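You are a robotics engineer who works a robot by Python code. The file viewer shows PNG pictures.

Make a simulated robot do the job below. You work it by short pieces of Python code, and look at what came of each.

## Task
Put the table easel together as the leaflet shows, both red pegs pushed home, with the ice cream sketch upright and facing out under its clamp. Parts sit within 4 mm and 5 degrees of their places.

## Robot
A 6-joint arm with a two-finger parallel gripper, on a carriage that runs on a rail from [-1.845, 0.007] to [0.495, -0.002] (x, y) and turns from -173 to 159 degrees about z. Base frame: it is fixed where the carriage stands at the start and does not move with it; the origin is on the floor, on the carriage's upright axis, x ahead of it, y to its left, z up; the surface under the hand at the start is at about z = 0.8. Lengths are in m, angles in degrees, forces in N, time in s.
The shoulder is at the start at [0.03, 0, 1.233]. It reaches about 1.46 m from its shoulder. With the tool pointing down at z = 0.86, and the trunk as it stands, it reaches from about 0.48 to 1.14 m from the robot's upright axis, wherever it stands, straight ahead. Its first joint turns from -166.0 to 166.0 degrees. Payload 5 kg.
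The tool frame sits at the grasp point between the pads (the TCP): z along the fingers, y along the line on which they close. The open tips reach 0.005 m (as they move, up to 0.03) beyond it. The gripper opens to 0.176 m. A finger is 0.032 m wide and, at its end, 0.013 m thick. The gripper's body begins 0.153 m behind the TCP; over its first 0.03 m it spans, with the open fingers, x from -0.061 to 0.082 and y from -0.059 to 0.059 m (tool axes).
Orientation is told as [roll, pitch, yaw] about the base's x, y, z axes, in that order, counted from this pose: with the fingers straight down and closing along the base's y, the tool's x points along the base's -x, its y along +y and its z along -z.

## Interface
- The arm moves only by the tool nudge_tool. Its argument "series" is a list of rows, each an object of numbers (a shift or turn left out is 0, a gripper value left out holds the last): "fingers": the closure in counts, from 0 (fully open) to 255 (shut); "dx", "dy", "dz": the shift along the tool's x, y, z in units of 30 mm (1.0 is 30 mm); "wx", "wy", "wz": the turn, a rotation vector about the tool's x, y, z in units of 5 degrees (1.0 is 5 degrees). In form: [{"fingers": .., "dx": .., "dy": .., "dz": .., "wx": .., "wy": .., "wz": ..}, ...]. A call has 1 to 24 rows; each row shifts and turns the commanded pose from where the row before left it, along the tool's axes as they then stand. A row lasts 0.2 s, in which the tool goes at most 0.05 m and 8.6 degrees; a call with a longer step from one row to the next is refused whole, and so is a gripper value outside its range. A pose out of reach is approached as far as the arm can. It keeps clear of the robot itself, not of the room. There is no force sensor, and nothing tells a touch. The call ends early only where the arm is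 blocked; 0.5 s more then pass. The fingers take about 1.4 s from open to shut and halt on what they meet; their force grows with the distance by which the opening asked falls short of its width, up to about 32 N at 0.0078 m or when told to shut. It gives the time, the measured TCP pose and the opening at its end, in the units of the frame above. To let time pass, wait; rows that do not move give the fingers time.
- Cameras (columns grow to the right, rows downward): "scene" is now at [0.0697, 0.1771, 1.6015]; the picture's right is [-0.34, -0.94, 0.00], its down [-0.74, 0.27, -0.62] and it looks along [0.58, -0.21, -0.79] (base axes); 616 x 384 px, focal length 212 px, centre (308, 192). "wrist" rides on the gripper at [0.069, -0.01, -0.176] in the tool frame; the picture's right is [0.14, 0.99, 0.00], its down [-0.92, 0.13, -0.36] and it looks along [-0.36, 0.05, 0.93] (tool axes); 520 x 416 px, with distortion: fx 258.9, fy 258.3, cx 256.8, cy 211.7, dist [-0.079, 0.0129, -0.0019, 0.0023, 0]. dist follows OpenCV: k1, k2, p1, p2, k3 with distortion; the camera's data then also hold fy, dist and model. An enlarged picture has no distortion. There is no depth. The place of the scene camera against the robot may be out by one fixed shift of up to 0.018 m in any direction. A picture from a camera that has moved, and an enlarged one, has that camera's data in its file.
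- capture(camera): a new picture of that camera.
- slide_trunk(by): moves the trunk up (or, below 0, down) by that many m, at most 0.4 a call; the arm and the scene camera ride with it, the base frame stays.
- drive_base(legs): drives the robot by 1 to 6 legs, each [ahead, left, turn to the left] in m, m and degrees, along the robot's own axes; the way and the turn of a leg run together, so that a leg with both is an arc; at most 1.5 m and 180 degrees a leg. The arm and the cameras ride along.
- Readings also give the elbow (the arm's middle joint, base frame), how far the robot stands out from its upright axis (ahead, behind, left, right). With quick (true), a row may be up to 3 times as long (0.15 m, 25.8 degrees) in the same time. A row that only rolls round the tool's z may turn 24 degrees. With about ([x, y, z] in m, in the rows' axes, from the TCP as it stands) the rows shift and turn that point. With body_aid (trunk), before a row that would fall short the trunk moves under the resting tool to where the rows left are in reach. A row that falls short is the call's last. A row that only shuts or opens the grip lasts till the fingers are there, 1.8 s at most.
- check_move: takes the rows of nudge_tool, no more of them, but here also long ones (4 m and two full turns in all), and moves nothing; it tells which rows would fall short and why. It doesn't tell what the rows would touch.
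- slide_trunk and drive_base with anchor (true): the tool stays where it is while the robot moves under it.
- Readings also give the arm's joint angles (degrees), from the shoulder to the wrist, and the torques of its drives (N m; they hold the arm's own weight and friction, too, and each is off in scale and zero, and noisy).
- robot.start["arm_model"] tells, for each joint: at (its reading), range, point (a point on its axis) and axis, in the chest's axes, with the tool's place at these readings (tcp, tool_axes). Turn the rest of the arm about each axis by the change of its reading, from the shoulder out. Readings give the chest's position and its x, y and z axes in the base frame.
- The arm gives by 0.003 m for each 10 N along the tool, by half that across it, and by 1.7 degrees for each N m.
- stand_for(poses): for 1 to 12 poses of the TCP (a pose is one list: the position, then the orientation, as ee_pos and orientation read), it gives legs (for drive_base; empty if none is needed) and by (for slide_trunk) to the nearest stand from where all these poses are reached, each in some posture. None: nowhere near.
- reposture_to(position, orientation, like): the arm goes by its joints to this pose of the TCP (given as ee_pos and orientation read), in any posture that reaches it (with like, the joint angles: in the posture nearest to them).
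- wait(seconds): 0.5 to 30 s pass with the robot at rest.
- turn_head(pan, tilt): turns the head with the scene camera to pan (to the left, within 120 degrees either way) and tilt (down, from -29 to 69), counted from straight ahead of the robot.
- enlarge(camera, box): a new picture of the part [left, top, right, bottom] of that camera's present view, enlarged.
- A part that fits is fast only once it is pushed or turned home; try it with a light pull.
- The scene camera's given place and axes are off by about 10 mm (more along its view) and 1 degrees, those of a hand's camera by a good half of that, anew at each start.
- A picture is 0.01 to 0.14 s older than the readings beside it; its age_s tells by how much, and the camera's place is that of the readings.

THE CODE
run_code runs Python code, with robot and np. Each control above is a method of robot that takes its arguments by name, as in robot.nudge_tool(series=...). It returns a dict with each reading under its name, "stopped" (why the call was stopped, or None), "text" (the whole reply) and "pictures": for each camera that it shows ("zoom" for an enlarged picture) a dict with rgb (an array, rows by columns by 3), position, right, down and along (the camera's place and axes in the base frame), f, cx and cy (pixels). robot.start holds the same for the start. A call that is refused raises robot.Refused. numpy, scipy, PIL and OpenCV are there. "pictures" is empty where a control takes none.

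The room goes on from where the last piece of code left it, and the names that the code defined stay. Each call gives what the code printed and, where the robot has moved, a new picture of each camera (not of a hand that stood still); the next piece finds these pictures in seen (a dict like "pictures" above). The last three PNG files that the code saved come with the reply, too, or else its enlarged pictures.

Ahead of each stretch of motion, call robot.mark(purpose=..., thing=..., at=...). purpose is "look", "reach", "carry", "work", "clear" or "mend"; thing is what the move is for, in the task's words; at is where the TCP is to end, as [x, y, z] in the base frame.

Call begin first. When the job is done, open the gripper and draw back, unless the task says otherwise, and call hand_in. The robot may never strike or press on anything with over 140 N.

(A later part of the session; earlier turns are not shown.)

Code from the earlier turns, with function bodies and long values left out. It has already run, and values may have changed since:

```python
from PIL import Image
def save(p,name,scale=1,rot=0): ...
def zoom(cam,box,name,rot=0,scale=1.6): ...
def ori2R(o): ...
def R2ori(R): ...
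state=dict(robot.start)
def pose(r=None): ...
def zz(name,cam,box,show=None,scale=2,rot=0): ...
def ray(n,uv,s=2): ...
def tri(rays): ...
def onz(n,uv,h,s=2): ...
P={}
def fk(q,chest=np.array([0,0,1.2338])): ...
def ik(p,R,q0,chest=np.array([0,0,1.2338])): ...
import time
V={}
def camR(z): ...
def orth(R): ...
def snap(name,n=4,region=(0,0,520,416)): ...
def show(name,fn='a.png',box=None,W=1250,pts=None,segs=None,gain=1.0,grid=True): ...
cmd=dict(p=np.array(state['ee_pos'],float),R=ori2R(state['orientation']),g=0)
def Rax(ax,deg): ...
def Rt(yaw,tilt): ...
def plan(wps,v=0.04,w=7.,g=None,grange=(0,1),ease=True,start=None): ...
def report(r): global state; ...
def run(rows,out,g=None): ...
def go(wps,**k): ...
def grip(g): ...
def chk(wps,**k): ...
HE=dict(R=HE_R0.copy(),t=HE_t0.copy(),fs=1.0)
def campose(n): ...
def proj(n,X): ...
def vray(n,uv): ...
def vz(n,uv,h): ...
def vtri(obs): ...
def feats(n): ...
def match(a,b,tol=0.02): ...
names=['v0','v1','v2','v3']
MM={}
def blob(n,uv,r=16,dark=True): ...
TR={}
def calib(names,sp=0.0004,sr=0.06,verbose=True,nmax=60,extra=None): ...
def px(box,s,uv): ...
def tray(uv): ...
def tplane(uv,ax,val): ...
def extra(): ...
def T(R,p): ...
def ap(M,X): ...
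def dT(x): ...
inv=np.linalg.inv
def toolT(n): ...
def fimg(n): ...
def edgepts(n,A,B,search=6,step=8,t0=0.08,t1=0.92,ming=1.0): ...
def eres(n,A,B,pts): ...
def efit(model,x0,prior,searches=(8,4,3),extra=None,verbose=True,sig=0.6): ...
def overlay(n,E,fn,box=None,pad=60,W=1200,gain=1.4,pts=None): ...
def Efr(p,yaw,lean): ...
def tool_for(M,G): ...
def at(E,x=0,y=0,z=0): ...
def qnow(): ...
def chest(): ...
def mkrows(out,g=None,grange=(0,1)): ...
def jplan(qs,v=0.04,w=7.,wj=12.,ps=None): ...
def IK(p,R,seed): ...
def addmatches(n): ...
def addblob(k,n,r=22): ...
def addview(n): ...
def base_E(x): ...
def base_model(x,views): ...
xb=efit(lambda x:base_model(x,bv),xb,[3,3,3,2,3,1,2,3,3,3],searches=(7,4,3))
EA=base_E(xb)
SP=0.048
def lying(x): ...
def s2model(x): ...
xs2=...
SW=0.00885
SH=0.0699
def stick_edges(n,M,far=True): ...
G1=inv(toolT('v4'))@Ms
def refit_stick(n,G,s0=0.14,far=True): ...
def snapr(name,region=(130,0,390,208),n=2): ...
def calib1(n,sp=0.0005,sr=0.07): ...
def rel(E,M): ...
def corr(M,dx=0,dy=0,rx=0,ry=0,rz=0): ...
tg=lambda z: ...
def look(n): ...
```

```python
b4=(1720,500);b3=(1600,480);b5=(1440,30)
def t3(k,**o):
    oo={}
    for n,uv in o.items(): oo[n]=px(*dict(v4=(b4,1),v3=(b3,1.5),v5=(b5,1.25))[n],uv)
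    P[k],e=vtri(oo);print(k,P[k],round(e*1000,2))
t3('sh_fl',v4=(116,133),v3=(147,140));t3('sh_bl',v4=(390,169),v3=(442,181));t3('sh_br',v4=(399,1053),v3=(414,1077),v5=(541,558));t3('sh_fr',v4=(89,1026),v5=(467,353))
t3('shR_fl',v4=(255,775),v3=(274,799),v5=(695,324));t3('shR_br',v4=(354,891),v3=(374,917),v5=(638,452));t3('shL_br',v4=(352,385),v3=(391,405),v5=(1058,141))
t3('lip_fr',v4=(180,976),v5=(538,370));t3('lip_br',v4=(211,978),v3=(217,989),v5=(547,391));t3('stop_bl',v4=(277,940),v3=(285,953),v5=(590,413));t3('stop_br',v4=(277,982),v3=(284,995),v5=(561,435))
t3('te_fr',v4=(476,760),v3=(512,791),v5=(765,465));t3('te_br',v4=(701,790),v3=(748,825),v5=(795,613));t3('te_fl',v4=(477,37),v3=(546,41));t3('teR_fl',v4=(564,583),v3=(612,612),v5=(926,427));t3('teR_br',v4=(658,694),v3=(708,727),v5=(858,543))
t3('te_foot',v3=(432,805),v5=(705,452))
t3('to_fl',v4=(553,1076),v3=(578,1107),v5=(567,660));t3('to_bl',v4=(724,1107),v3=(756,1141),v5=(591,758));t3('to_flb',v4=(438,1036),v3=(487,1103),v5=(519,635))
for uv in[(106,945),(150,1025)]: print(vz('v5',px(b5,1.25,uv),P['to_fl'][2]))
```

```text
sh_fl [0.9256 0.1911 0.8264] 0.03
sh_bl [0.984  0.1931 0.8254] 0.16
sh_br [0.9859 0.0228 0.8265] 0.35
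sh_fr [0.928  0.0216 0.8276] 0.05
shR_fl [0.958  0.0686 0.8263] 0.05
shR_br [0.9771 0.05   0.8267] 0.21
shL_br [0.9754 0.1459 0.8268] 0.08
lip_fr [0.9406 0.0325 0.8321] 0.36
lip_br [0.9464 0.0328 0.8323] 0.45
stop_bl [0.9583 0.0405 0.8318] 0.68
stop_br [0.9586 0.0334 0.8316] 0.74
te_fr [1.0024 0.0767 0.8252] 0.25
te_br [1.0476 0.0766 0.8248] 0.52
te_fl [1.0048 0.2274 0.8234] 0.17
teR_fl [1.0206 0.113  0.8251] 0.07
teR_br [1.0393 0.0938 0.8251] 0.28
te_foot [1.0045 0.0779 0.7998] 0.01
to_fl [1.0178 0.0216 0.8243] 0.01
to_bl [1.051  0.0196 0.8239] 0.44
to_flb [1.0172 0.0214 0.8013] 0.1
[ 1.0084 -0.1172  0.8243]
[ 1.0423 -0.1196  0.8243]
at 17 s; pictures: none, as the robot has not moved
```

```python
def boxpts(lo,hi,st=0.008):
    g=[np.linspace(a,b,max(2,int(np.ceil((b-a)/st))+1)) for a,b in zip(lo,hi)]
    X=np.array(np.meshgrid(*g,indexing='ij')).reshape(3,-1).T
    return X[(np.isclose(X,lo)|np.isclose(X,hi)).any(1)]
def tipz(w): return float(np.interp(w,[0,0.045,0.072,0.10,0.14,0.176],[0.03,0.029,0.027,0.0235,0.0155,0.005]))
def gripper_pts(w):
    tz=tipz(w);h=w/2;o=[]
    for s in(-1,1):
        A=[boxpts([-0.016,h,tz-0.045],[0.016,h+0.013,tz],0.006),boxpts([-0.02,h+0.003,tz-0.062],[0.02,h+0.028,tz-0.035]),boxpts([-0.021,h,tz-0.105],[0.021,h+0.03,tz-0.06])]
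        a=np.array([h+0.016,tz-0.095]);b_=np.array([0.045,-0.16])
        for t in np.linspace(0,1,8):
            c=a+(b_-a)*t;A.append(boxpts([-0.021,c[0]-0.014,c[1]-0.004],[0.021,c[0]+0.025,c[1]+0.004],0.012))
        A=np.concatenate(A);A[:,1]*=s;o.append(A)
    o.append(boxpts([-0.061,-0.059,-0.27],[0.095,0.059,-0.153],0.015))
    return np.concatenate(o)
OB={}
def obox(name,M,lo,hi): OB[name]=(inv(M),np.array(lo,float),np.array(hi,float))
I4=np.eye(4)
obox('table',I4,[0.782,-0.85,0.77],[1.25,0.257,0.801])
obox('plate',Efr([0.927,-0.2402,0.801],2.36,0),[-0.08,-0.1,0],[0.08,0.1,0.02])
obox('block',EA,[-0.022,-0.075,-0.05],[0.022,0.075,0])
obox('upR',at(EA,0,-SP,-0.04),[-.009,-.009,0],[.009,.009,0.335])
obox('shelf',I4,[0.926,0.022,0.8],[0.986,0.193,0.833]);obox('teal',I4,[1.002,0.076,0.8],[1.05,0.228,0.826]);obox('top',I4,[1.008,-0.12,0.8],[1.051,0.022,0.825])
obox('holder',I4,[0.925,-0.085,0.8],[0.954,-0.01,0.829]);obox('peg1',I4,[0.968,-0.064,0.8],[0.988,-0.044,0.85])
def clear(out,w,held=None,skip=(),top=5):
    res={};G=gripper_pts(w) if held is None else held
    for k,(p,R) in enumerate(out):
        X=G@R.T+p
        for n,(Mi,lo,hi) in OB.items():
            if n in skip: continue
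            Y=ap(Mi,X);d=np.maximum(lo-Y,Y-hi);dd=np.where((d<0).all(1),d.max(1),np.linalg.norm(d.clip(0),axis=1)).min()
            if n not in res or dd<res[n][0]: res[n]=(dd,k)
    print('clearance mm',[(n,round(float(v[0])*1000,1),v[1]) for n,v in sorted(res.items(),key=lambda a:a[1][0])[:top]])
pg2,Rg2=tool_for(lying(xs2),G1);pg2=pg2-[0,0,0.0005];print(pg2,R2ori(Rg2))
pre2=pg2-Rg2[:,2]*0.07
q0=qnow()
pb,Rb=tool_for(at(EA,-0.055,-SP,-0.025),G1)
qb=IK(pb,Rb,q0);qp=IK(pre2,Rg2,[5,55,0,100,50,40,40]);print(qb,qp)
qm=(qb+qp)/2;qm[1]-=4.5;qm[3]+=3;qm[0]-=1.5
out,Qs=jplan([qb,qm,qp])
for (p,R),q in zip(out,Qs): print(p,q.round(0))
clear(out[1:],0.045);clear([(pg2,Rg2)],0.045)
```

```text
[0.8817 0.0931 0.8357] [  0.1301  30.2093 -86.5126]
[ 26.9926  45.3341   0.     119.1182 -39.2711 -35.2815  12.966 ] [ 7.2384 57.1015  0.     88.9174 41.5228 48.2835 47.2009]
[ 0.9027 -0.29    0.9734] [ 26.  48.   0. 115. -39. -34.  14.]
[ 0.8709 -0.2905  0.9941] [ 27.  46.   0. 119. -39. -35.  13.]
[ 0.8727 -0.2973  0.9851] [ 26.  45.   0. 118. -35. -30.  15.]
[ 0.8747 -0.301   0.9749] [ 24.  46.   0. 116. -30. -25.  17.]
[ 0.8749 -0.3009  0.9656] [ 23.  46.   0. 115. -25. -20.  19.]
[ 0.8737 -0.2968  0.9572] [ 21.  46.   0. 114. -20. -15.  21.]
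[ 0.8715 -0.2886  0.9495] [ 20.  46.   0. 112. -15. -10.  23.]
[ 0.8688 -0.2763  0.9428] [ 19.  46.   0. 111. -10.  -5.  25.]
[ 0.866  -0.2603  0.9371] [ 17.  46.   0. 109.  -6.  -0.  27.]
[ 0.8637 -0.2408  0.9326] [ 16.  47.   0. 108.  -1.   4.  29.]
[ 0.8625 -0.2188  0.929 ] [ 15.  47.   0. 106.   4.   9.  31.]
[ 0.8617 -0.1936  0.9241] [ 14.  47.   0. 104.   8.  14.  33.]
[ 0.8614 -0.1653  0.9184] [ 13.  48.   0. 102.  13.  19.  35.]
[ 0.8618 -0.1345  0.9123] [ 12.  49.   0. 101.  17.  23.  37.]
[ 0.8631 -0.1017  0.9066] [11. 50.  0. 99. 22. 28. 39.]
[ 0.8655 -0.0674  0.9016] [10. 52.  0. 97. 26. 32. 41.]
[ 0.869  -0.0319  0.8978] [ 9. 53.  0. 95. 31. 37. 43.]
[0.8738 0.0041 0.8957] [ 8. 55.  0. 92. 35. 42. 44.]
[0.88   0.0401 0.8954] [ 8. 56.  0. 90. 39. 46. 46.]
[0.8837 0.0579 0.8962] [ 7. 57.  0. 89. 42. 48. 47.]
clearance mm [('upR', 18.3, 4), ('block', 27.0, 11), ('shelf', 30.9, 18), ('holder', 41.7, 16), ('plate', 53.4, 13)]
clearance mm [('shelf', -2.1, 0), ('table', 1.5, 0), ('teal', 68.9, 0), ('holder', 73.6, 0), ('top', 84.6, 0)]
at 17 s; pictures: none, as the robot has not moved
```

```python
robot.mark(purpose='clear',thing='first upright',at=list(pb))
rows,out=plan([tg(-0.0415)]);rows.append(dict(fingers=204));out.append(out[-1]);r=run(rows,out)
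pb,Rb=tool_for(at(EA,-0.062,-SP,-0.022),G1)
qb=IK(pb,Rb,qnow());qm=(qb+qp)/2;qm[1]-=5.5;qm[3]+=3;qm[0]-=2
pb1,Rb1=tool_for(at(EA,-0.03,-SP,-0.03),G1)
out,Qs=jplan([IK(pb1,Rb1,qb),qb,qm,qp]);clear(out,state['grip_width'])
robot.mark(purpose='reach',thing='second upright',at=list(pg2))
r=run(mkrows(out),out)
look('v11');show('v11')
print(rel(at(EA,0,-SP),I4))
```

```text
t 18.0 stopped None pos [ 0.9196 -0.2891  0.9678] ori [0.2, -47.9, 2.3] grip 0.0346
  err mm [ 0.2235  0.1725 -0.5037] deg [ 0.18  0.01 -0.04] q [25.1, 49.0, 0.0, 112.8, -40.0, -32.6, 16.0] tq [-2.36, -88.67, -2.96, -13.01, 0.84, -1.18, 0.11] chest [0.0003, 0.0001, 1.2337]
clearance mm [('upR', 8.4, 0), ('shelf', 31.9, 19), ('block', 44.3, 12), ('holder', 48.2, 17), ('table', 61.6, 19)]
t 22.6 stopped None pos [0.885  0.0593 0.8972] ori [0.1, 29.8, -86.3] grip 0.0346
  err mm [0.9369 1.4553 1.2289] deg [-0.41  0.    0.23] q [7.0, 56.9, 0.0, 88.9, 41.2, 48.2, 47.6] tq [-2.14, -98.24, -3.1, -14.76, 1.27, 1.15, 0.05] chest [0.0003, 0.0001, 1.2338]
v11 corr [-0.23 -0.46  0.28 -0.17  0.01 -0.01] sd [0.09 0.08 0.08 0.02 0.01 0.02] vs cmd mm [0.65 1.53 1.86] deg [-0.45 -0.03  0.15]
a.png v11 box [0, 0, 2500, 2000] scale 0.5
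(array([ -719.49,   326.2 , -1029.79]), array([  0.24, -11.59,  -2.36]))
at 23 s; pictures: scene, wrist, a.png
```

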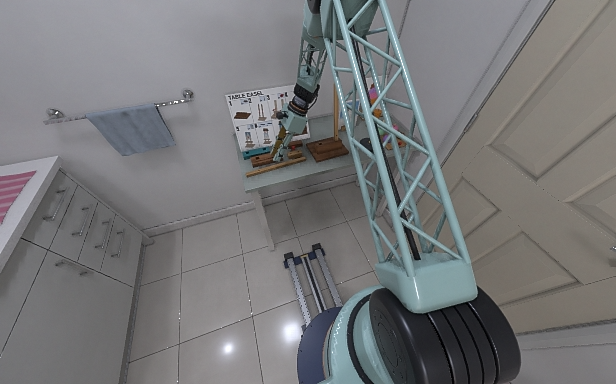

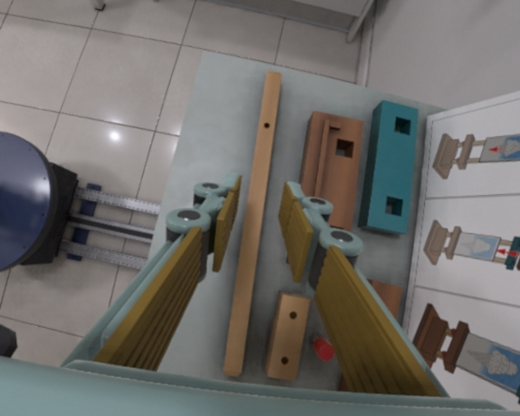

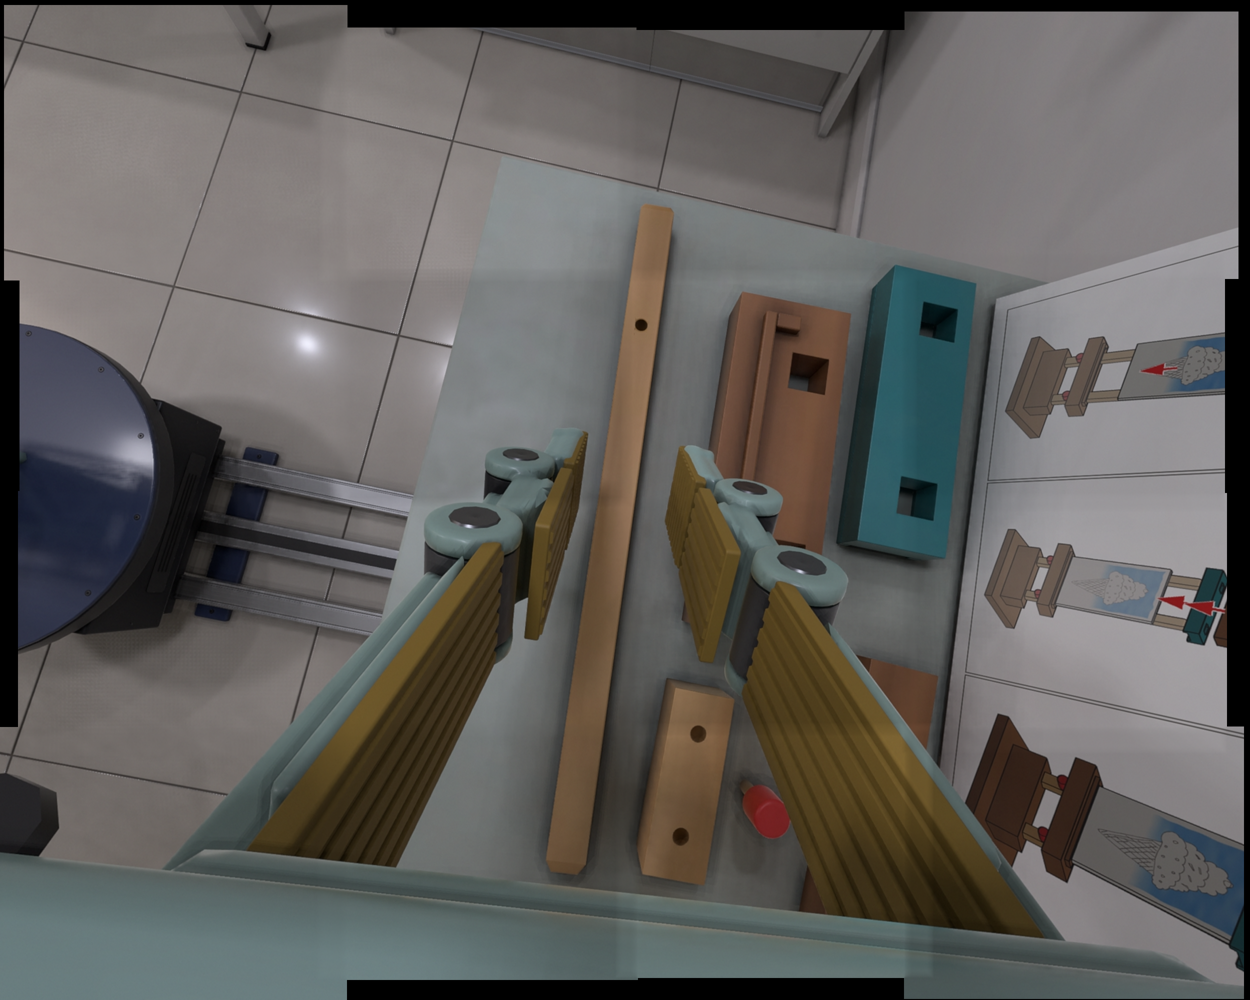

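```python
OFF=np.array([0.0007,0.001,0.0015])
pg2,Rg2=tool_for(lying(xs2),G1)
r=go([(pg2-OFF,Rg2)],v=0.028)
r=grip(255)
look('v12')
M0=lying(xs2);hp=blob('v12',proj('v12',ap(M0,(-SW,0,SH)))[0],r=26)
xs=efit(lambda x:stick_edges('v12',M0@dT(x)),np.zeros(6),[0.2,3,3,2,0.05,0.3],extra=lambda x:(proj('v12',ap(M0@dT(x),(-SW,0,SH)))[0]-hp)/0.3)
G2=inv(toolT('v12'))@M0@dT(xs);print(G2,hp,rel(G1,G2))
overlay('v12',stick_edges('v12',M0@dT(xs)),'a.png',box=(900,300,1700,1800),W=600)
```

```text
t 23.9 stopped None pos [0.881  0.0923 0.8346] ori [0.2, 30.1, -86.4] grip 0.0346
  err mm [ 0.0207  0.1898 -0.0778] deg [-0.11 -0.07  0.08] q [4.9, 61.1, 0.0, 89.0, 45.1, 44.4, 44.5] tq [-2.8, -99.59, -4.28, -12.86, 1.29, 1.38, 0.08] chest [0.0002, 0.0001, 1.2338]
t 24.6 stopped None pos [0.8808 0.0925 0.8344] ori [0.2, 30.1, -86.4] grip 0.018
  err mm [-0.1793  0.3898 -0.2778] deg [-0.11 -0.07  0.08] q [4.9, 61.1, 0.0, 89.0, 45.2, 44.4, 44.5] tq [-2.13, -99.66, -3.08, -14.1, 1.41, 1.21, 0.19] chest [0.0003, 0.0001, 1.2338]
v12 corr [-0.12 -0.73 -0.23 -0.07 -0.1   0.02] sd [0.09 0.07 0.09 0.02 0.01 0.02] vs cmd mm [ 0.2   0.52 -0.05] deg [-0.15 -0.12  0.18]
x [-0.04 -1.06  0.18 -0.23 -0.04  0.07] 
sd [0.16 0.07 0.12 0.02 0.05 0.29]
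res [('v12', 0.5), ('v12', 2.1), ('v12', -0.5), ('v12', -0.4), ('v12', 0.2)]
[[-0.5014 -0.0031 -0.8652  0.1113]
 [-0.0027  1.     -0.002   0.0001]
 [ 0.8652  0.0014 -0.5014  0.0924]
 [ 0.      0.      0.      1.    ]] [1296.9747  660.1955] (array([-1.97, -0.13, -0.33]), array([-0.05,  0.12, -0.04]))
a.png v12 box [900, 300, 1700, 1800] scale 0.75
at 25 s; pictures: scene, wrist, a.png
```

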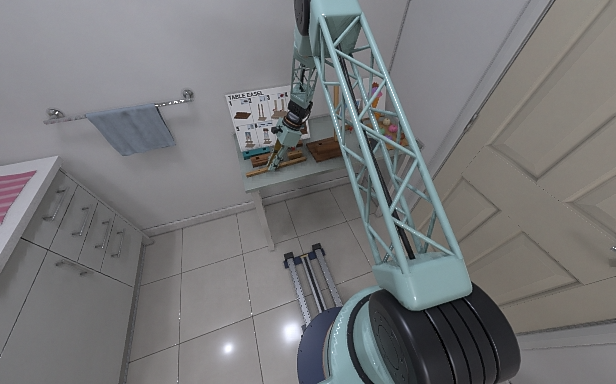

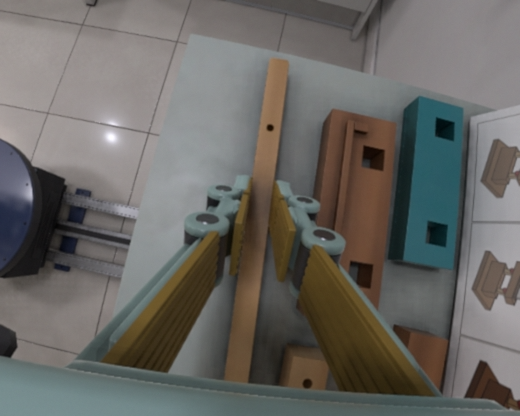

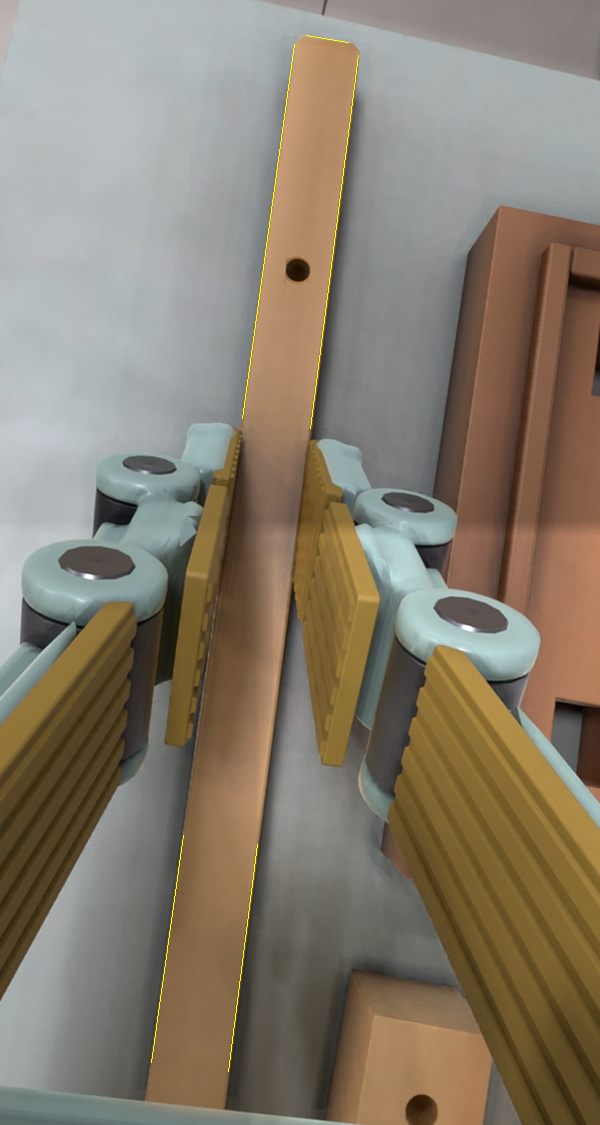

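```python
OFF=np.array([0.0006,0.0007,0.001])
def tf(M,G): p,R=tool_for(M,G);return p-OFF,R
stickpts=ap(G2,boxpts([-.009,-.009,0],[.009,.009,0.335],0.009))
q0=qnow();q1=IK(cmd['p']+[0,-0.003,0.06],cmd['R'],q0)
qB=IK(*tf(at(EA,0,SP,0.008),G2),[17,45,0,112,-35,-25,20]);qB1=IK(*tf(at(EA,-0.002,SP+0.002,0.035),G2),qB);print(q1,qB1,qB)
qm=(q1+qB1)/2;qm[1]-=4.5;qm[0]-=3.5;qm[3]+=1
out,Qs=jplan([q1,qm,qB1,qB])
for (p,R),q in zip(out,Qs): print(p,ap(T(R,p)@G2,[(0,0,0),(0,0,0.337)]).ravel(),q.round(0))
clear(out[1:-2],0.018,held=stickpts);clear(out[1:],0.018)
```

```text
[ 5.2063 56.8349  0.     89.9616 42.9326 46.9522 47.6207] [ 17.1877  42.0655   0.     116.6352 -31.2635 -28.9419  14.5114] [ 17.4447  44.198    0.     117.0661 -29.4002 -31.1991  12.0797]
[0.8817 0.0928 0.8543] [ 0.8739  0.2353  0.8312  0.8919 -0.1012  0.8288] [ 5. 60.  0. 89. 45. 45. 46.]
[0.8811 0.0896 0.8934] [ 0.873   0.232   0.8697  0.8919 -0.1044  0.8686] [ 5. 57.  0. 90. 43. 47. 48.]
[0.8782 0.0659 0.9201] [ 0.8632  0.2057  0.8862  0.9016 -0.1283  0.9094] [ 5. 54.  0. 92. 39. 45. 47.]
[0.8786 0.0389 0.9298] [ 0.8577  0.1744  0.8836  0.914  -0.1536  0.9367] [ 6. 52.  0. 93. 34. 41. 45.]
[0.8811 0.0125 0.9352] [ 0.8553  0.1423  0.8769  0.9274 -0.1762  0.9601] [ 6. 50.  0. 95. 30. 37. 43.]
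[ 0.8852 -0.0129  0.9397] [ 0.8552  0.11    0.8696  0.9413 -0.1957  0.9825] [ 6. 49.  0. 96. 26. 32. 41.]
[ 0.8904 -0.037   0.9445] [ 0.8572  0.078   0.8633  0.9555 -0.2116  1.0048] [ 6. 48.  0. 98. 22. 28. 39.]
[ 0.8966 -0.0593  0.95  ] [ 0.8608  0.0468  0.8584  0.9695 -0.2239  1.0272] [  7.  47.   0. 100.  18.  23.  37.]
[ 0.9032 -0.0795  0.9564] [ 0.8656  0.0168  0.8552  0.983  -0.2322  1.0496] [  7.  46.   0. 101.  14.  18.  35.]
[ 0.91   -0.0975  0.9634] [ 0.8713 -0.0115  0.8537  0.9954 -0.2366  1.0717] [  7.  46.   0. 103.  10.  14.  33.]
[ 0.9162 -0.1132  0.9707] [ 0.8771 -0.0382  0.8534  1.0062 -0.2373  1.0927] [  8.  45.   0. 104.   6.   9.  31.]
[ 0.9211 -0.1291  0.978 ] [ 0.8822 -0.0654  0.8541  1.0145 -0.2368  1.1124] [  8.  44.   0. 106.   1.   5.  29.]
[ 0.925  -0.146   0.9857] [ 0.8872 -0.0939  0.8562  1.0202 -0.2364  1.1311] [  9.  44.   0. 107.  -4.   0.  28.]
[ 0.9278 -0.1617  0.9938] [ 0.8923 -0.1208  0.8597  1.0231 -0.2342  1.1488] [ 10.  44.   0. 109.  -9.  -4.  26.]
[ 0.9295 -0.1746  1.0023] [ 0.8973 -0.1445  0.8646  1.023  -0.2294  1.1655] [ 12.  43.   0. 111. -15.  -9.  24.]
[ 0.9299 -0.1841  1.0112] [ 0.9023 -0.1639  0.8707  1.0195 -0.2217  1.1813] [ 13.  43.   0. 112. -20. -14.  23.]
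[ 0.9292 -0.1897  1.0206] [ 0.9076 -0.1782  0.8781  1.0124 -0.2112  1.1966] [ 15.  42.   0. 114. -25. -19.  20.]
[ 0.9282 -0.1915  1.0314] [ 0.9146 -0.1871  0.8875  1.0019 -0.1985  1.2128] [ 16.  42.   0. 115. -30. -24.  18.]
[ 0.9292 -0.1911  1.035 ] [ 0.9249 -0.1917  0.8904  0.9909 -0.188   1.2209] [ 17.  43.   0. 117. -31. -30.  13.]
[ 0.9264 -0.1927  1.0156] [ 0.9215 -0.193   0.8711  0.9891 -0.1902  1.2012] [ 17.  44.   0. 117. -29. -31.  12.]
clearance mm [('block', -0.1, 14), ('plate', 34.3, 12), ('holder', 35.9, 11), ('upR', 37.9, 8), ('shelf', 42.0, 0)]
clearance mm [('shelf', 35.3, 0), ('upR', 50.5, 18), ('table', 58.7, 0), ('block', 78.1, 10), ('holder', 81.7, 3)]
at 25 s; pictures: none, as the robot has not moved
```

```python
qm=(q1+qB1)/2;qm[1]-=7;qm[0]-=3;qm[3]-=1.5
qm2=0.2*q1+0.8*qB1;qm2[1]-=4;qm2[0]-=1.5;qm2[3]-=0.5
out,Qs=jplan([q1,qm,qm2,qB1,qB])
for (p,R),q in zip(out,Qs): print(p,ap(T(R,p)@G2,[(0,0,0),(0,0,0.337)]).ravel(),q.round(0))
clear(out[1:-2],0.018,held=stickpts);clear(out[1:],0.018)
```

```text
[0.8814 0.0928 0.8545] [ 0.8736  0.2353  0.8314  0.8916 -0.1012  0.829 ] [ 5. 60.  0. 89. 45. 45. 46.]
[0.881  0.0894 0.894 ] [ 0.8728  0.2318  0.8702  0.892  -0.1047  0.8693] [ 5. 57.  0. 90. 43. 47. 48.]
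[0.8828 0.0677 0.9262] [ 0.8688  0.2079  0.8933  0.905  -0.1265  0.9142] [ 5. 54.  0. 91. 39. 45. 47.]
[0.8889 0.0411 0.9451] [ 0.8701  0.1772  0.9     0.9223 -0.1519  0.9504] [ 6. 51.  0. 93. 35. 42. 45.]
[0.897  0.0146 0.9587] [ 0.8745  0.1456  0.9015  0.9399 -0.1751  0.982 ] [ 6. 49.  0. 94. 31. 38. 44.]
[ 0.9062 -0.0112  0.9707] [ 0.8809  0.1134  0.9016  0.9574 -0.1957  1.0122] [ 6. 48.  0. 95. 27. 33. 42.]
[ 0.916  -0.0361  0.9822] [ 0.8889  0.081   0.9018  0.9743 -0.2133  1.042 ] [ 7. 46.  0. 96. 24. 29. 40.]
[ 0.926  -0.0597  0.9939] [ 0.8978  0.049   0.9027  0.9904 -0.2277  1.0714] [ 7. 45.  0. 97. 20. 25. 38.]
[ 0.9358 -0.0817  1.0055] [ 0.9071  0.0176  0.9043  1.0052 -0.2386  1.1001] [ 7. 44.  0. 98. 16. 20. 36.]
[ 0.9448 -0.1018  1.0167] [ 0.9162 -0.0127  0.9064  1.0182 -0.2459  1.1274] [  8.  43.   0. 100.  12.  16.  34.]
[ 0.9522 -0.12    1.0265] [ 0.9239 -0.0418  0.9082  1.029  -0.2494  1.152 ] [  8.  43.   0. 101.   8.  11.  32.]
[ 0.9568 -0.1369  1.0336] [ 0.9289 -0.0702  0.9083  1.0365 -0.25    1.1723] [  9.  42.   0. 103.   3.   6.  30.]
[ 0.9585 -0.1552  1.0397] [ 0.9319 -0.1003  0.9086  1.0398 -0.2508  1.1901] [  9.  42.   0. 105.  -1.   2.  28.]
[ 0.9579 -0.1725  1.045 ] [ 0.9333 -0.1294  0.9092  1.0394 -0.2499  1.2055] [ 11.  41.   0. 107.  -6.  -3.  26.]
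[ 0.9556 -0.1863  1.0491] [ 0.9338 -0.1546  0.9097  1.0359 -0.2454  1.2178] [ 12.  41.   0. 109. -11.  -8.  23.]
[ 0.9522 -0.1946  1.0517] [ 0.9339 -0.1733  0.9098  1.0298 -0.2356  1.2268] [ 13.  41.   0. 111. -16. -14.  21.]
[ 0.9458 -0.1973  1.0509] [ 0.9311 -0.1853  0.9075  1.0202 -0.2211  1.2305] [ 15.  41.   0. 113. -22. -19.  19.]
[ 0.9362 -0.1951  1.047 ] [ 0.9256 -0.1907  0.9029  1.0061 -0.2034  1.2299] [ 16.  41.   0. 115. -28. -24.  17.]
[ 0.929  -0.1908  1.0352] [ 0.9246 -0.1914  0.8907  0.9908 -0.1877  1.2211] [ 17.  43.   0. 117. -31. -30.  14.]
[ 0.9264 -0.1927  1.0156] [ 0.9215 -0.193   0.8711  0.9891 -0.1902  1.2012] [ 17.  44.   0. 117. -29. -31.  12.]
clearance mm [('upR', 35.0, 8), ('block', 38.1, 16), ('holder', 40.2, 0), ('shelf', 42.4, 0), ('plate', 55.2, 0)]
clearance mm [('shelf', 35.8, 0), ('upR', 41.8, 15), ('table', 59.3, 0), ('holder', 99.9, 2), ('teal', 104.0, 0)]
at 25 s; pictures: none, as the robot has not moved
```

```python
robot.mark(purpose='carry',thing='second upright',at=list(tf(at(EA,0,SP,0.008),G2)[0]))
r=run(mkrows(out),out)
look('v13')
print(rel(at(EA,0,SP),toolT('v13')@G2),blob('v13',(1297,660),r=26))
overlay('v13',base_model(xb,dict(v13='Lfl'))+stick_edges('v13',toolT('v13')@G2,False),'a.png',box=(700,100,1700,750),W=1350)
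```

```text
t 29.1 stopped None pos [ 0.9257 -0.1939  1.0149] ori [-0.1, -48.5, 2.8] grip 0.018
  err mm [-0.7482 -1.1529 -0.6948] deg [ 0.02 -0.18  0.19] q [17.5, 44.2, 0.0, 117.1, -29.6, -31.4, 12.1] tq [-2.23, -84.33, -2.18, -12.74, 0.81, -1.55, -0.02] chest [0.0003, 0.0001, 1.2338]
v13 corr [ 1.24  0.37  1.13 -0.04 -0.24  0.04] sd [0.1  0.11 0.12 0.01 0.04 0.02] vs cmd mm [1.02 0.78 0.74] deg [-0.09 -0.34  0.14]
(array([ 1.3 , -0.2 ,  7.98]), array([-0.13, -0.34,  0.12])) [1296.6993  661.1708]
a.png v13 box [700, 100, 1700, 750] scale 1.35
at 29 s; pictures: scene, wrist, a.png
```

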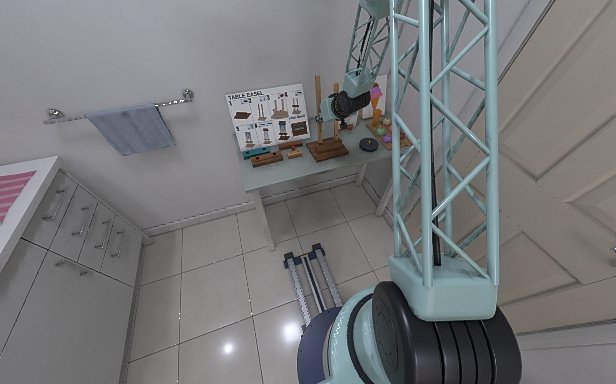

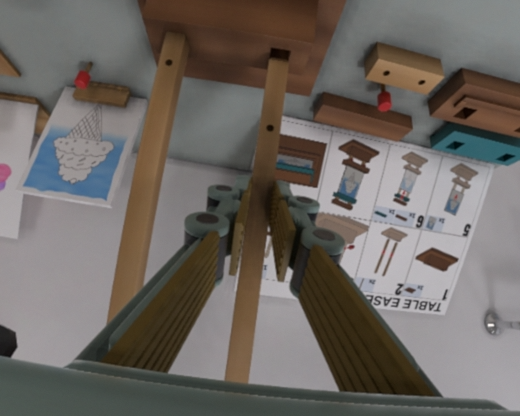

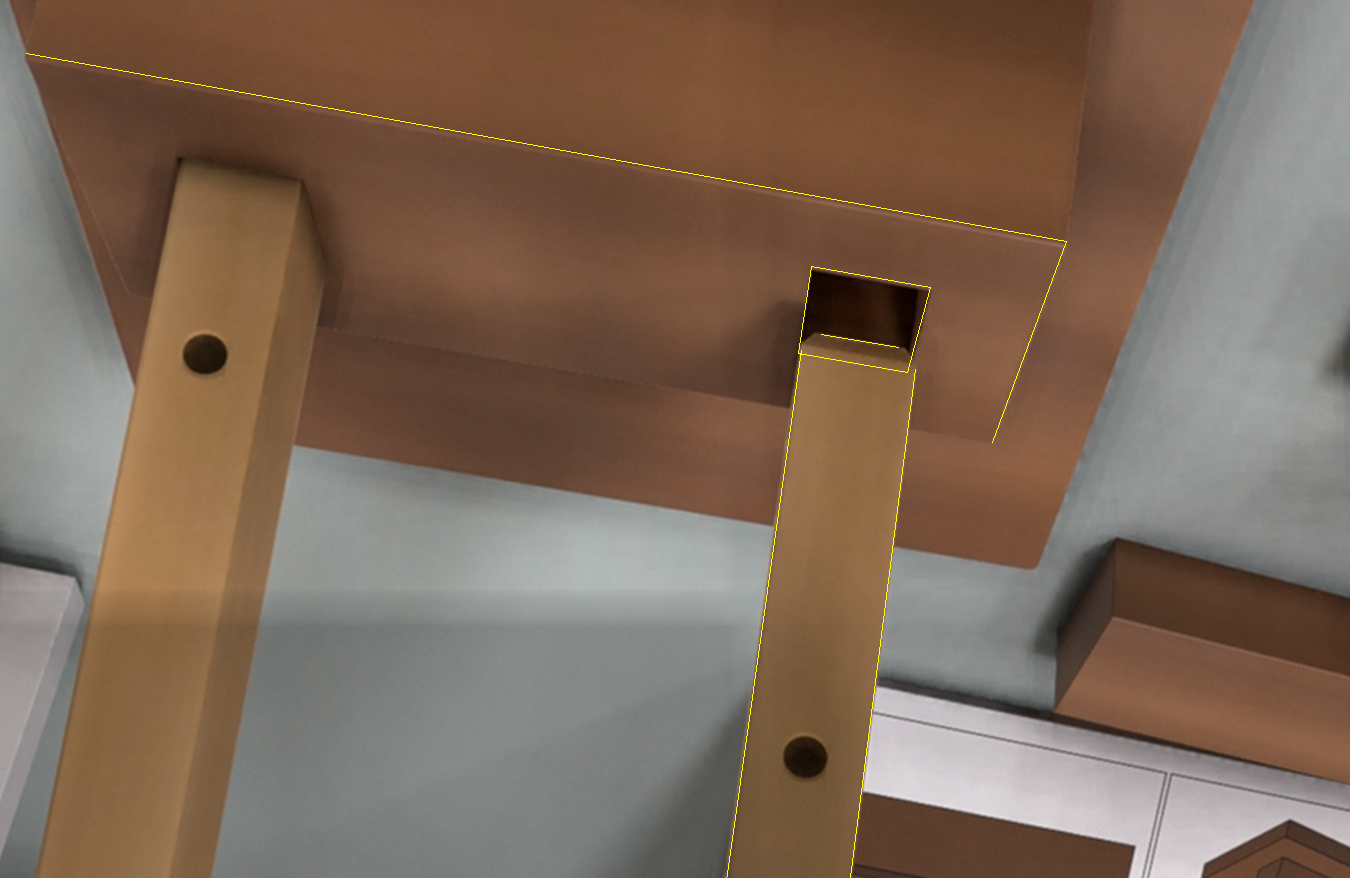

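```python
tg=lambda z:tf(corr(at(EA,0,SP,z),-0.6,0.1,0.1,0.3),G2)
robot.mark(purpose='work',thing='second upright into its socket',at=list(tg(-0.04)[0]))
r=go([tg(0.002),tg(-0.030)],v=0.008)
print(rel(at(EA,0,SP),T(pose()[1],pose()[0]+OFF)@G2))
if np.linalg.norm(pose()[0]-cmd['p'])<0.003: r=go([tg(-0.046)],v=0.006)
look('v14')
print(rel(at(EA,0,SP),toolT('v14')@G2),blob('v14',(1297,660),r=26))
overlay('v14',base_model(xb,dict(v14='Lfl'))+stick_edges('v14',toolT('v14')@G2,False),'a.png',box=(600,250,1600,900),W=1350)
```

```text
t 30.7 stopped None pos [ 0.9198 -0.1934  0.9798] ori [0.3, -48.4, 2.4] grip 0.018
  err mm [ 0.8059 -0.196   1.3379] deg [ 0.2  -0.38  0.1 ] q [17.8, 47.0, 0.0, 117.9, -27.6, -34.6, 9.6] tq [-1.6, -85.62, -3.51, -8.88, 0.66, -0.75, 0.19] chest [0.0004, 0.0001, 1.2338]
(array([  0.87,   0.32, -28.37]), array([ 0.26, -0.08,  0.14]))
t 31.6 stopped None pos [ 0.9171 -0.1927  0.9686] ori [0.2, -48.5, 2.6] grip 0.018
  err mm [1.3181 0.6367 5.8115] deg [ 0.14 -0.48  0.23] q [17.8, 48.0, 0.0, 118.1, -26.6, -35.7, 8.3] tq [-2.41, -69.08, -2.92, -3.83, 0.45, 1.45, 0.19] chest [-0.0002, 0.0002, 1.234]
v14 corr [ 0.18  0.22  0.65 -0.06 -0.06  0.12] sd [0.06 0.1  0.1  0.01 0.03 0.01] vs cmd mm [1.49 1.08 6.98] deg [-0.09 -0.53  0.12]
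(array([  0.39,   0.14, -39.75]), array([-0.04, -0.22,  0.09])) [1296.5169  660.8443]
a.png v14 box [600, 250, 1600, 900] scale 1.35
at 32 s; pictures: scene, wrist, a.png
```

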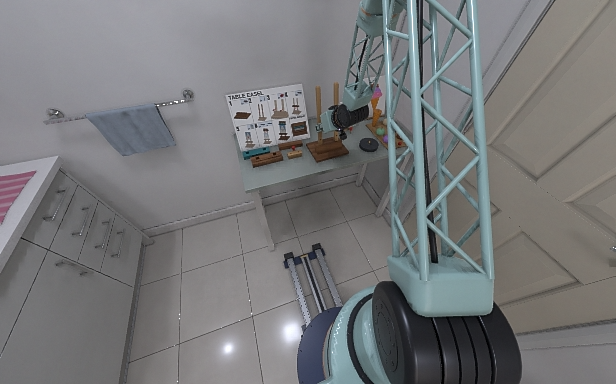

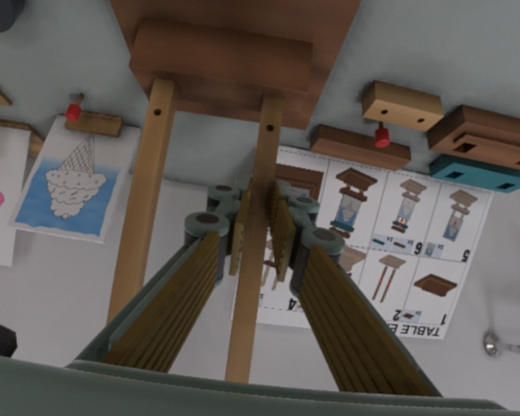

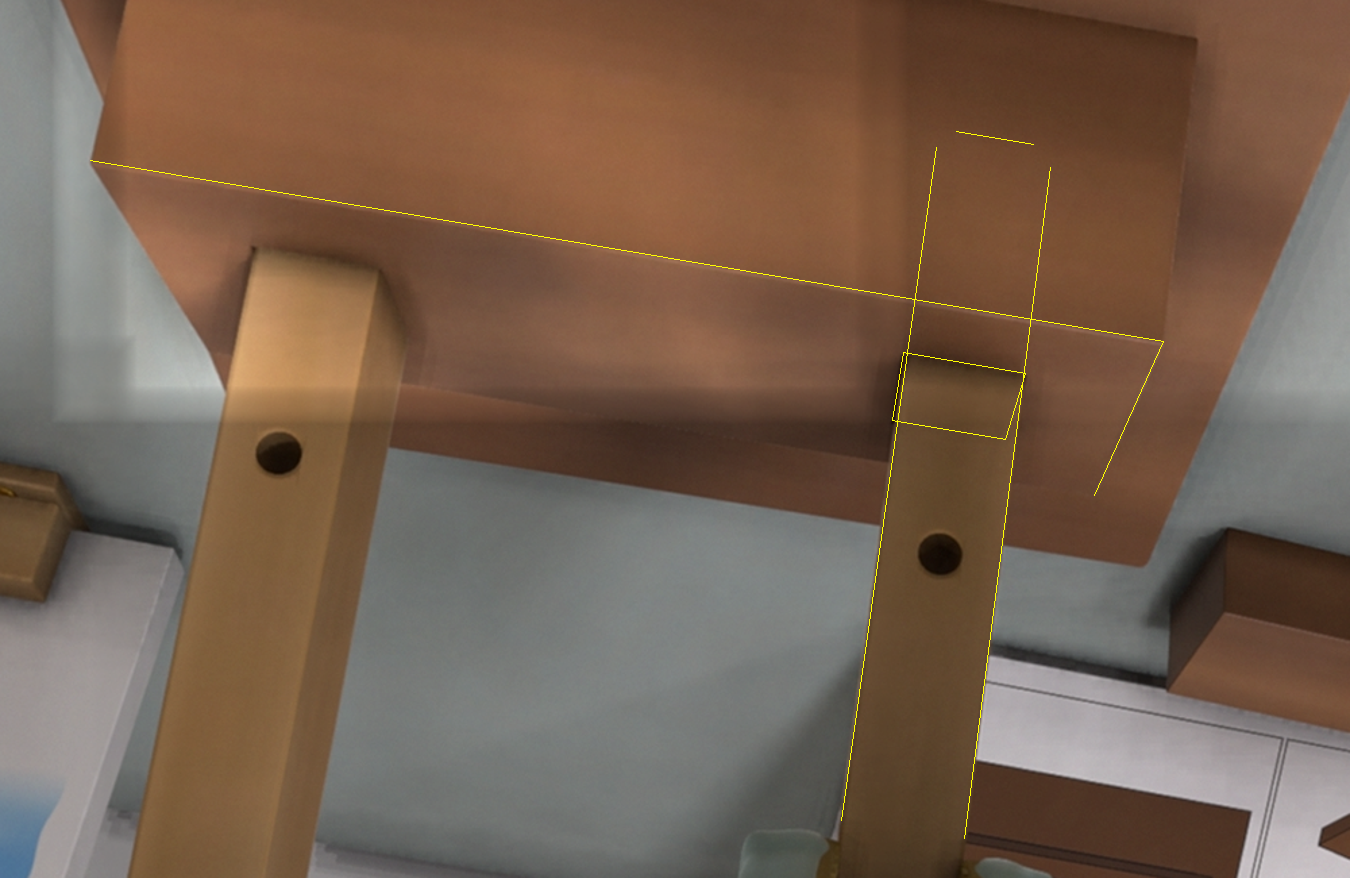

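```python
obox('upL',at(EA,0,SP,-0.04),[-.009,-.009,0],[.009,.009,0.335])
for k in['bl','br']:
    for n in['v7','v8','v11','v13']: addblob(k,n,26)
addblob('h2','v11',24)
MMall=dict(MM)
for (a,b_) in list(MM):
    if np.linalg.norm(V[a]['tp']-V[b_]['tp'])<0.03: del MM[a,b_]
b=(1000,800)
t0=time.time();x=calib(names,sp=0.0005,sr=0.09,extra=extra,verbose=False);print(time.time()-t0,x[:6],HE['t']);print(x[6:].reshape(-1,6).round(2))
for k in TR: print(k,vtri(TR[k]))
def montage(items,fn,cell=400,gain=1.7):
    W=cell*min(3,len(items));H=cell*((len(items)+2)//3);im=Image.new('RGB',(W,H))
    for i,(n,box,segs) in enumerate(items):
        import io,contextlib
        with contextlib.redirect_stdout(io.StringIO()): show(n,'/tmp/_t.png',box,W=cell,segs=segs,gain=gain)
        im.paste(Image.open('/tmp/_t.png'),((i%3)*cell,(i//3)*cell));print(i,n,[int(round(b)) for b in box])
    im.save(fn)
def around(n,X,r): u=proj(n,X)[0].round();return (u[0]-r,u[1]-r,u[0]+r,u[1]+r)
montage([(n,around(n,(0.977,-0.053,0.825),100),None) for n in['v2','v5','v6','v8','v11','v14']],'a.png')
montage([(n,around(n,(1.017,-0.44,0.825),100),None) for n in['v0','v6','v7','v9','v13','v14']],'b.png')
```

```text
bl v7 [2.3027 1.0532]
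bl v8 [0.5489 0.0029]
bl v11 [ 0.4624 -0.0683]
bl v13 [0.8767 0.6549]
br v7 [2.0844 0.8864]
br v8 [ 0.4149 -0.1184]
br v11 [ 0.5772 -0.2105]
br v13 [0.6594 0.6845]
h2 v11 [0.2178 0.4059]
98.08837389945984 [-1.594  -1.3626 -0.9554 -0.4568 -0.3701 -0.6595] [ 0.0676 -0.011  -0.1773]
[[ 0.22  0.22  0.15 -0.02 -0.03  0.01]
 [-0.36  0.39 -0.32  0.05  0.04  0.01]
 [-0.32 -0.36  0.03  0.05  0.06  0.05]
 [ 0.07  0.11  0.5  -0.02  0.02  0.04]
 [ 0.18  0.12 -0.32  0.01 -0.06 -0.05]
 [-0.35  0.57  0.61  0.11  0.03 -0.01]
 [-0.05 -0.59 -0.33  0.16  0.3  -0.12]
 [ 0.93 -0.59  0.19  0.06 -0.21  0.03]
 [-0.27  0.22  0.11  0.   -0.    0.02]
 [ 0.07  0.31 -0.59  0.04  0.02 -0.06]
 [-0.03  0.47 -0.48 -0.24  0.04 -0.1 ]
 [-0.12 -0.34  0.33 -0.14  0.04 -0.03]
 [-0.01 -0.58 -0.31 -0.04 -0.08  0.  ]
 [ 0.54  0.05  0.41  0.   -0.21  0.04]
 [-0.49  0.    0.02 -0.01  0.01  0.11]]
h1 (array([0.8187, 0.1708, 0.8179]), np.float64(6.344879565650138e-05))
h2 (array([0.8779, 0.1659, 0.8177]), np.float64(7.147257549332839e-05))
bl (array([ 0.9398, -0.0258,  0.8277]), np.float64(8.816136904477401e-05))
br (array([ 0.9397, -0.0698,  0.8277]), np.float64(7.537255659553988e-05))
0 v2 [1358, 1198, 1558, 1398]
1 v5 [1547, 509, 1747, 709]
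2 v6 [1991, 304, 2191, 504]
3 v8 [1992, 602, 2192, 802]
4 v11 [1433, 1519, 1633, 1719]
5 v14 [1670, 581, 1870, 781]
0 v0 [142, 864, 342, 1064]
1 v6 [721, 396, 921, 596]
2 v7 [678, 322, 878, 522]
3 v9 [648, 482, 848, 682]
4 v13 [340, 263, 540, 463]
5 v14 [300, 418, 500, 618]
at 32 s; pictures: a.png, _t.png, b.png
```

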